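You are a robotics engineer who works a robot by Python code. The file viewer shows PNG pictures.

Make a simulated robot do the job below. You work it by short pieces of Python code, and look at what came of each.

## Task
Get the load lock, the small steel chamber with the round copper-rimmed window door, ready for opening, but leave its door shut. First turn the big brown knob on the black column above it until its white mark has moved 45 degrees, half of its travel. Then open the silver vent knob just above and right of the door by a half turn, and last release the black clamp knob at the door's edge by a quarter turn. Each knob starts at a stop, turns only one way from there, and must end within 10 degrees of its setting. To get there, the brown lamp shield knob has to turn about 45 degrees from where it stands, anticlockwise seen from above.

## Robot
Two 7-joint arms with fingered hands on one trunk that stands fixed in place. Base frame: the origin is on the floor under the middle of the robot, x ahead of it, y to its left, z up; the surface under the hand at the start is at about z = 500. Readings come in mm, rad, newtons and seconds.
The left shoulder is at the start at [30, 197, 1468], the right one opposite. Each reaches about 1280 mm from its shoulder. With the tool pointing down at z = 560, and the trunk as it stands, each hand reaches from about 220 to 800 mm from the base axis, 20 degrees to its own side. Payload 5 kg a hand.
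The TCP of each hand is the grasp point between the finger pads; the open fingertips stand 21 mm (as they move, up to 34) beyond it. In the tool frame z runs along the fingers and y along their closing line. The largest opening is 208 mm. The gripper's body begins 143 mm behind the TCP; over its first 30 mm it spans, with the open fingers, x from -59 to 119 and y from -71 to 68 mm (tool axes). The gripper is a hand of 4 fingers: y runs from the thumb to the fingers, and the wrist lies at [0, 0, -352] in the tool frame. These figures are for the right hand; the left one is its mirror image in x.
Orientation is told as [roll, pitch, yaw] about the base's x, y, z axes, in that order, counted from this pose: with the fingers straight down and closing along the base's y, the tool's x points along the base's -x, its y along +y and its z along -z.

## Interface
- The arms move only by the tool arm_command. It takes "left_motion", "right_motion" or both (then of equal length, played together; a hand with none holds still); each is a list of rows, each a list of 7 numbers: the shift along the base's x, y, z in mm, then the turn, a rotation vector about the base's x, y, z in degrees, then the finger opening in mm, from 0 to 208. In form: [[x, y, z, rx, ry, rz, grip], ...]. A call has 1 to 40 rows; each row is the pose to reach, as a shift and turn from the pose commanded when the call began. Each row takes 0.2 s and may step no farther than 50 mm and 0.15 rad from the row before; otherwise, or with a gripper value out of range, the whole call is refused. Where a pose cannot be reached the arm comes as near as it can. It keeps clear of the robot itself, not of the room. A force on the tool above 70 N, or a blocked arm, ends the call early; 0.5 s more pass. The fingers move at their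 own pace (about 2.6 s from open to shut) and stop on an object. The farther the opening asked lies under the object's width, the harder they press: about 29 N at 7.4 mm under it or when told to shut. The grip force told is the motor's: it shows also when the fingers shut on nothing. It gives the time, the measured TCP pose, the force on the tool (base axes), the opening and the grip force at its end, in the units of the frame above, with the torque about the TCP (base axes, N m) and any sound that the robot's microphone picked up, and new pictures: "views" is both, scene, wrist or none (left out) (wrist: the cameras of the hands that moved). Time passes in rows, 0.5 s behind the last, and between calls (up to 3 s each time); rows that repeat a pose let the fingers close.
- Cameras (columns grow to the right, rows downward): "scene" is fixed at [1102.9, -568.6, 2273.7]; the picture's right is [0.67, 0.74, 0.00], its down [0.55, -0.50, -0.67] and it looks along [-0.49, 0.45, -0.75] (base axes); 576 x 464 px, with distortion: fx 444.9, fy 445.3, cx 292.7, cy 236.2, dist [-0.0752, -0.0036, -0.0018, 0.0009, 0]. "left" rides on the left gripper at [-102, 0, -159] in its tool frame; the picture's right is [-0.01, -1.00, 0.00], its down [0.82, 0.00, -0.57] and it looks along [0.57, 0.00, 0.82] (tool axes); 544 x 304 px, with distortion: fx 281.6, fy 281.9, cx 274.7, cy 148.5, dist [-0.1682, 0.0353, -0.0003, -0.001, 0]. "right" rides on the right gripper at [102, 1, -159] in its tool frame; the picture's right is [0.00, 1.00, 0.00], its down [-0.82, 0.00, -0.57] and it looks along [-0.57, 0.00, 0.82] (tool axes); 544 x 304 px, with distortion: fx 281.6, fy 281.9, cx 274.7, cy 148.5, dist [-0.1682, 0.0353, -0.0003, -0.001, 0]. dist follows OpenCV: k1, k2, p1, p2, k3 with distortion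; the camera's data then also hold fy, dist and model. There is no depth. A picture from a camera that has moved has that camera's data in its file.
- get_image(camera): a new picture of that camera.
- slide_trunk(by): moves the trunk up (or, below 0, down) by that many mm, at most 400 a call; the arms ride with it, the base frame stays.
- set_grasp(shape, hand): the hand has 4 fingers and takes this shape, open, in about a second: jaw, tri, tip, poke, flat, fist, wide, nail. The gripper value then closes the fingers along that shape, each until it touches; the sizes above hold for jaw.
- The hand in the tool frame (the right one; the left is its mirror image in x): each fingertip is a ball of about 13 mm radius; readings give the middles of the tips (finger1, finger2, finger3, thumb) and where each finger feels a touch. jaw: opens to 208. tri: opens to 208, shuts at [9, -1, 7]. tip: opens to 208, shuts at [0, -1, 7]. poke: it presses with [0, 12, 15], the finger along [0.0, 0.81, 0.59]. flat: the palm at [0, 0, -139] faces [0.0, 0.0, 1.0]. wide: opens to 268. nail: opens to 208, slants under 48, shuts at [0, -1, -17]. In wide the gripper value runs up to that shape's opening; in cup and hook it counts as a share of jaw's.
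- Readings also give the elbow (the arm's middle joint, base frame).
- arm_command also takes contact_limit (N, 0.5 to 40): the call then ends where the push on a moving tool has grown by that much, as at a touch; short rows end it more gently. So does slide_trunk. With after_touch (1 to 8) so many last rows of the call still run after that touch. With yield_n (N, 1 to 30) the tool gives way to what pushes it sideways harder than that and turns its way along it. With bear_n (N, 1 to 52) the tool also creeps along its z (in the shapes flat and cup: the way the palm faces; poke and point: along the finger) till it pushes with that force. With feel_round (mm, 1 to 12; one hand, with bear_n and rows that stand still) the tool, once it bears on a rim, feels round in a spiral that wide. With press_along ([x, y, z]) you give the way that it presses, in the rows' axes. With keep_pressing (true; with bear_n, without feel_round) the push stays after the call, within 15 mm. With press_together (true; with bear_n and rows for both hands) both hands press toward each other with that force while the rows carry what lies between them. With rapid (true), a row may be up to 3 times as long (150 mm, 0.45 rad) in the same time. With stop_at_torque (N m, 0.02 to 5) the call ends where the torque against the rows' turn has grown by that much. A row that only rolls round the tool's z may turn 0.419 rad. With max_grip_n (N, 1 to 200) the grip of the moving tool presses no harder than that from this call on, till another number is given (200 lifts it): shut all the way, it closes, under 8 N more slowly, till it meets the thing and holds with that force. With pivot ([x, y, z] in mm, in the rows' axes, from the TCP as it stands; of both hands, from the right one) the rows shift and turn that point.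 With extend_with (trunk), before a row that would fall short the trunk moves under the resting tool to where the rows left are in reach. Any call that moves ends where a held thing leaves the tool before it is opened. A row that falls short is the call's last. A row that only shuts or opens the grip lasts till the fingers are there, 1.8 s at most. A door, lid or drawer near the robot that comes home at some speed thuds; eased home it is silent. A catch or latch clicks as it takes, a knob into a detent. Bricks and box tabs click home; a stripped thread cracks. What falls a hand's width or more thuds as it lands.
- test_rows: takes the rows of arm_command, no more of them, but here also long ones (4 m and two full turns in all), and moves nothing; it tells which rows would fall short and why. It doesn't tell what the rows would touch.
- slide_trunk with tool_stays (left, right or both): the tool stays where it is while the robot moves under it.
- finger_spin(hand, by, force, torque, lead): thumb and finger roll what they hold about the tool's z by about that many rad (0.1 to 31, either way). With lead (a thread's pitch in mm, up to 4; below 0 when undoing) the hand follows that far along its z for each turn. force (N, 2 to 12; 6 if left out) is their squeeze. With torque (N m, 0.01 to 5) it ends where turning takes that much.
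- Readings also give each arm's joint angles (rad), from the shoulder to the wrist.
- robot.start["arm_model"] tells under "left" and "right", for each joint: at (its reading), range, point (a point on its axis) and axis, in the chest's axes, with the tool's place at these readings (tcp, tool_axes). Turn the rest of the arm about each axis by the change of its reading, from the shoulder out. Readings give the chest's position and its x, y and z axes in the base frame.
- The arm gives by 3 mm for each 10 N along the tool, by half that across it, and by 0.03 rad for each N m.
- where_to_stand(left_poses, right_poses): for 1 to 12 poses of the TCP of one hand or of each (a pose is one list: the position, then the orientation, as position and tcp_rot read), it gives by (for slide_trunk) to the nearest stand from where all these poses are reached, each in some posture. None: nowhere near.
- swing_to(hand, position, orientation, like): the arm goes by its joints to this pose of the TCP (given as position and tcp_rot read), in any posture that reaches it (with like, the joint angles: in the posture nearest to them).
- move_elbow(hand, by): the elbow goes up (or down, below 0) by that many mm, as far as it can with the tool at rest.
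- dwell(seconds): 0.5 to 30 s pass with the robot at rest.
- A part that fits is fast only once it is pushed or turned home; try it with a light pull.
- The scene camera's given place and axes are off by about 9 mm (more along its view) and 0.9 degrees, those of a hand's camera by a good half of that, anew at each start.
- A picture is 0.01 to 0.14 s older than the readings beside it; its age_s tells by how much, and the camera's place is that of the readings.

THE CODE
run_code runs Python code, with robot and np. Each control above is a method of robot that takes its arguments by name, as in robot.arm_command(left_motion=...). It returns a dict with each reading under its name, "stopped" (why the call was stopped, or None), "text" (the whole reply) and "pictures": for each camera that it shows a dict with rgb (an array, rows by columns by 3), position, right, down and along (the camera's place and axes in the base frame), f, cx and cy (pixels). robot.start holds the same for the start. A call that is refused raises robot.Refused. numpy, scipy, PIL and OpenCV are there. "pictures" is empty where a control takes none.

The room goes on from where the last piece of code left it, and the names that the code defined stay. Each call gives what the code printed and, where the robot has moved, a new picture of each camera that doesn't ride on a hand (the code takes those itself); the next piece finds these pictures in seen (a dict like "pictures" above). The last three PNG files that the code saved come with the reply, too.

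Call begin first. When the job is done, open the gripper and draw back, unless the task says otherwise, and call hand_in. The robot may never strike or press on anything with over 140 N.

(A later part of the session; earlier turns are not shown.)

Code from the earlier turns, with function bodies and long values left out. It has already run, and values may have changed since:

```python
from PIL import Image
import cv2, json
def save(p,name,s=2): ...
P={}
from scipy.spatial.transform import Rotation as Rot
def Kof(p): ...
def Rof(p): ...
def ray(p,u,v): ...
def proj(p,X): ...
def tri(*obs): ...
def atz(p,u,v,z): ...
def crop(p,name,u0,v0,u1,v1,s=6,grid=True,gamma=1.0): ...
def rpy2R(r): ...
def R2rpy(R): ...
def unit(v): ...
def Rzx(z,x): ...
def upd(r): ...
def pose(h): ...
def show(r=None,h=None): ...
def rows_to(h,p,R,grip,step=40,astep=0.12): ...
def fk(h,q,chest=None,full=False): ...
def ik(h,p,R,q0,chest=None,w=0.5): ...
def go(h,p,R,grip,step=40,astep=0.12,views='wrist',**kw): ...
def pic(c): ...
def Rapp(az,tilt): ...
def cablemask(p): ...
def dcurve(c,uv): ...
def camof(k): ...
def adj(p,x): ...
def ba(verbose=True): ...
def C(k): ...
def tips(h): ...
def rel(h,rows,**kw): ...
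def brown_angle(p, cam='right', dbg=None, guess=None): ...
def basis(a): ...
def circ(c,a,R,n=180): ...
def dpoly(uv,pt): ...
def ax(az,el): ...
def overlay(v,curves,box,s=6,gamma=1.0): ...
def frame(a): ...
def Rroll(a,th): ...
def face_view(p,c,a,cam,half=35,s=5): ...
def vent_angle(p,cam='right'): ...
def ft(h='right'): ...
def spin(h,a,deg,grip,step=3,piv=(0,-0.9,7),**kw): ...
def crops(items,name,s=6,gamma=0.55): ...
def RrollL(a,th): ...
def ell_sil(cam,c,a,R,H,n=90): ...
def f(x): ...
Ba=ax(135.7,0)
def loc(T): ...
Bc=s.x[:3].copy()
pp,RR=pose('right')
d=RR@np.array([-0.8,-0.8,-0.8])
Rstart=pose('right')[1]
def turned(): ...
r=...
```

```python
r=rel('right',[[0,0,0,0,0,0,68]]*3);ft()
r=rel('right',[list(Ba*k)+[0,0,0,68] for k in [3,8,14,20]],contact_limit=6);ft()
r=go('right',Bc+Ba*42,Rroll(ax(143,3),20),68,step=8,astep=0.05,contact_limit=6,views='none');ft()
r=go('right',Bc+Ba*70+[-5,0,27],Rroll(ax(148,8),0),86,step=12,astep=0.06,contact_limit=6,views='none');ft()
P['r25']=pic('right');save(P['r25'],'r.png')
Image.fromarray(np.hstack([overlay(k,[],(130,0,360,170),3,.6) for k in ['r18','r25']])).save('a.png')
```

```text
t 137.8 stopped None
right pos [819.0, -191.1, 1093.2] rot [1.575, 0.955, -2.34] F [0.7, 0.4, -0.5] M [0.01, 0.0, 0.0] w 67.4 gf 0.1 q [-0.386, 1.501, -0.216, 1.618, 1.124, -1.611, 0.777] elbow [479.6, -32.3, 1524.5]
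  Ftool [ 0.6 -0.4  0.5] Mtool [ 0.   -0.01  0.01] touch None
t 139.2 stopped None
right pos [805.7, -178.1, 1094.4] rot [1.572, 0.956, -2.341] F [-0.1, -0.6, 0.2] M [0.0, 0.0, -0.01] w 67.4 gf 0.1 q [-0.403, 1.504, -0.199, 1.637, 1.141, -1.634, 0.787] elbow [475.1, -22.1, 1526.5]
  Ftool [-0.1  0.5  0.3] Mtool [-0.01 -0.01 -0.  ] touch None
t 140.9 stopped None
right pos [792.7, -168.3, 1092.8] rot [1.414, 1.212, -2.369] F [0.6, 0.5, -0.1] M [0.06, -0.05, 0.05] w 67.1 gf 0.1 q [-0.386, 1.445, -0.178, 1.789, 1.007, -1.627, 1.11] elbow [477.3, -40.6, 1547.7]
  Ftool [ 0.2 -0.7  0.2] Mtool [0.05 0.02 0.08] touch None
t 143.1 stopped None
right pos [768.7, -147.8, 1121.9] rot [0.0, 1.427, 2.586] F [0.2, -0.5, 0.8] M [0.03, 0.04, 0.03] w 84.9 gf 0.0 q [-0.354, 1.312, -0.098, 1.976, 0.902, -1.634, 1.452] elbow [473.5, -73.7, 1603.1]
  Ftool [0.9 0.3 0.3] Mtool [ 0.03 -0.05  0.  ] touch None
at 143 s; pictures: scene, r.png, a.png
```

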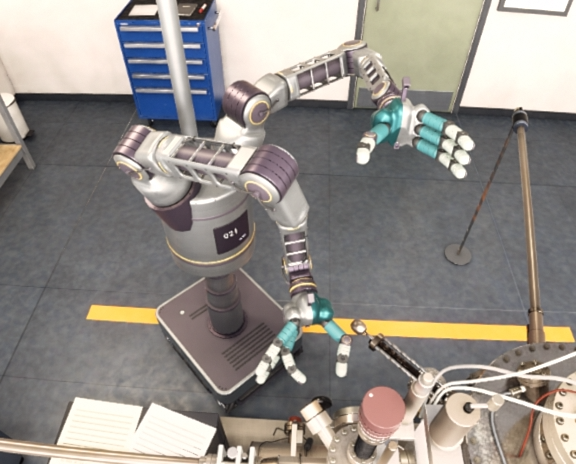

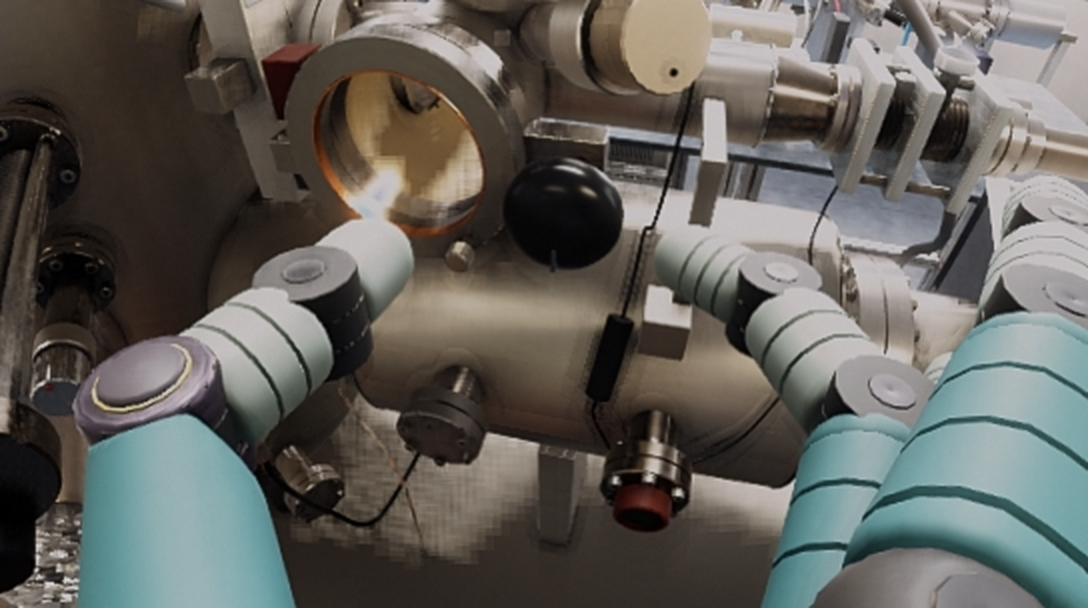

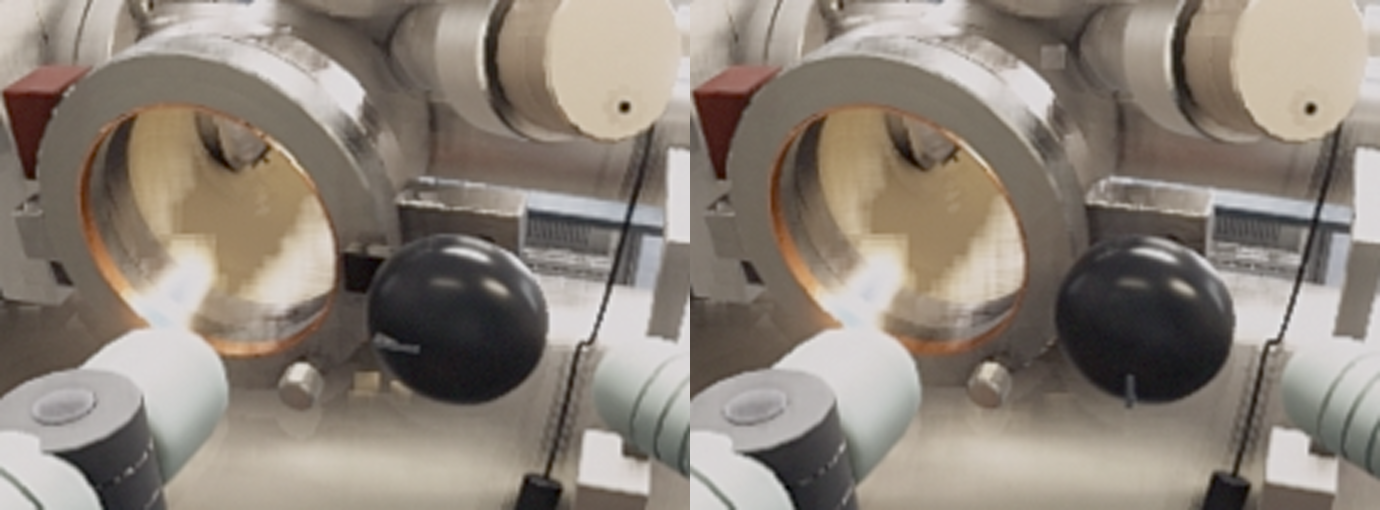

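```python
ims=[]
for k,pts in (('r18',[(269,116),(255,114)]),('r25',[(276.7,125),(276.3,135.5)])):
    im,xx,yy=face_view(P[k],Bc+Ba*15,Ba,'right');im=(255*(im/255.)**.55).astype(np.uint8);cv2.drawMarker(im,(175,175),(0,255,0));ims.append(im)
    L=[]
    for uv in pts:
        o,d=ray(C(k),*uv);T=o+d*(((Bc+Ba*15)-o)@Ba)/(d@Ba);L.append(loc(T))
    print(k,L,[round(np.degrees(np.arctan2(l[1],l[0]))%360,1) for l in L])
r=go('right',[735,-205,1195],Rapp(160,0),100,step=20,astep=0.06,contact_limit=8,views='none')
P['r26']=pic('right');v=vent_angle(P['r26']);print('vent',v[:2])
r=go('right',[700,-280,1420],Rapp(180,10),208,views='none')
r=upd(robot.dwell(seconds=5));show(r)
s_=pic('scene');b=brown_angle(s_,'scene');print('brown',b[0]-135.35)
P['r27']=pic('right');save(P['r27'],'r.png');save(P['r26'],'b.png')
Image.fromarray(np.hstack(ims+[v[2]])).save('a.png')
```

```text
r18 [array([-7.6, -1.8, 15. ]), array([-20.6,  -1.7,  15. ])] [np.float64(193.3), np.float64(184.7)]
r25 [array([-0.7, -9.6, 15. ]), array([ -0.9, -22.4,  15. ])] [np.float64(265.8), np.float64(267.7)]
t 147.5 stopped None
right pos [734.5, -204.4, 1193.1] rot [-2.083, 1.568, 0.709] F [0.7, 0.1, -0.3] M [0.02, 0.03, -0.01] w 99.1 gf 0.1 q [-0.349, 1.248, -0.29, 2.244, 0.616, -1.819, 1.667] elbow [471.4, -94.6, 1629.9]
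vent (270.0, 13.6)
t 149.0 stopped None
right pos [714.8, -252.1, 1340.2] rot [0.058, 1.463, 3.081] F [0.1, -0.1, 0.9] M [-0.01, 0.04, -0.03] w 205.2 gf 0.1 q [-0.417, 0.737, -0.586, 2.566, 0.079, -1.546, 1.604] elbow [354.6, -197.5, 1827.6]
t 154.0 stopped None
left pos [687.1, 192.1, 1640.1] rot [3.119, -1.416, 2.427] F [0.5, 0.3, -1.1] M [0.01, -0.01, 0.01] w 207.8 gf 0.1 q [-1.567, -1.187, -1.302, 2.264, -0.637, 0.038, 0.834] elbow [72.9, 675.1, 1502.8]
right pos [714.4, -251.7, 1340.3] rot [0.071, 1.463, 3.093] F [-0.4, 0.0, 0.2] M [0.0, 0.0, 0.01] w 206.8 gf 0.1 q [-0.419, 0.737, -0.586, 2.567, 0.08, -1.548, 1.602] elbow [354.6, -197.5, 1827.6]
brown 46.67732270050021
at 154 s; pictures: scene, r.png, b.png, a.png
```

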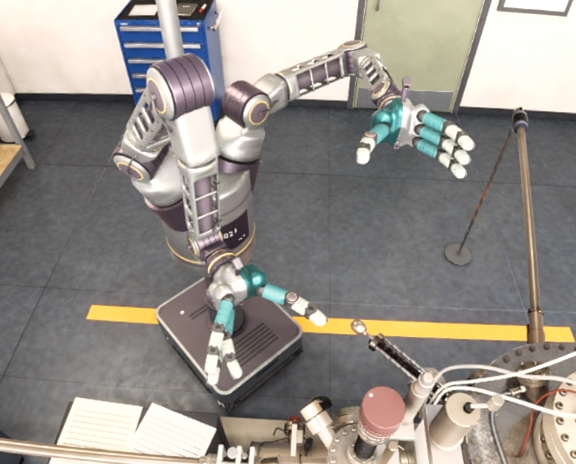

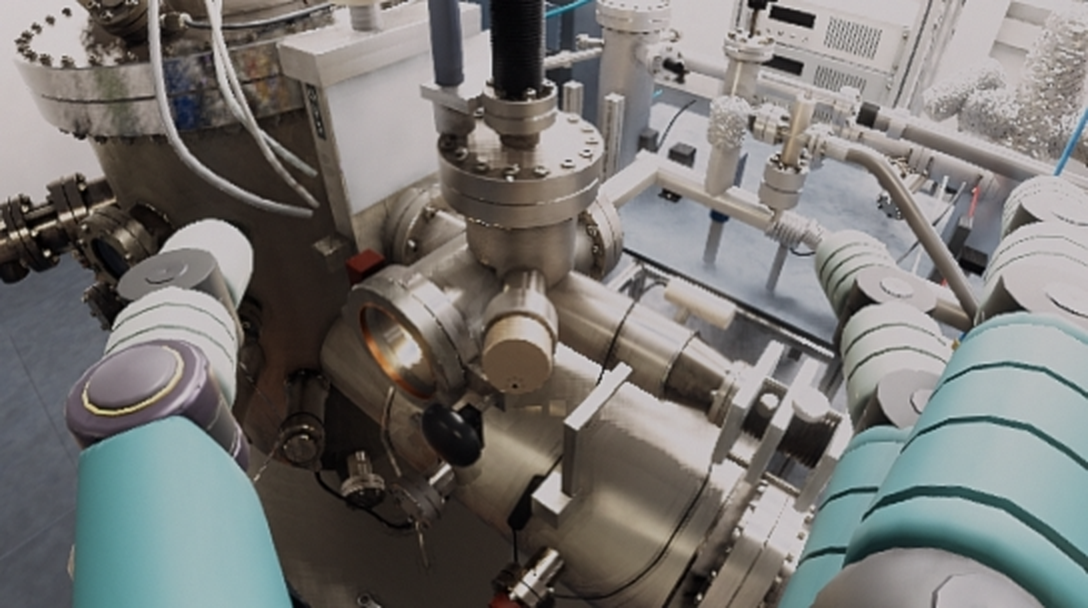

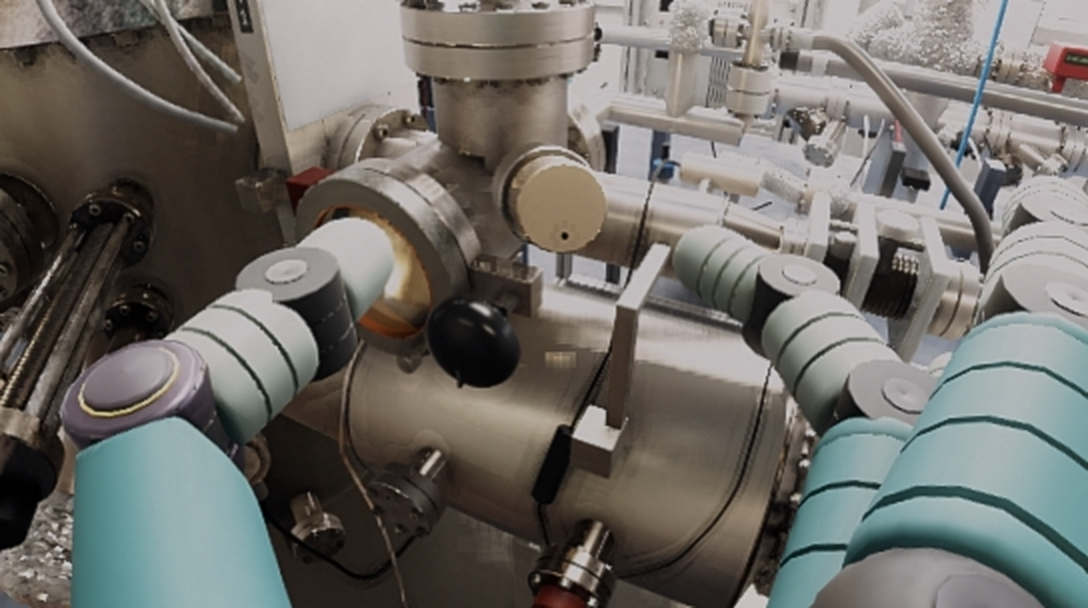

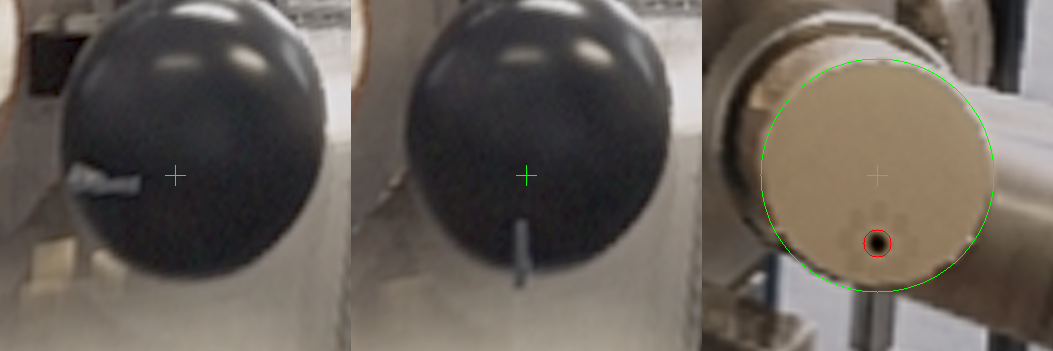

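Request:
hand_in()

```text
Handed in.
```

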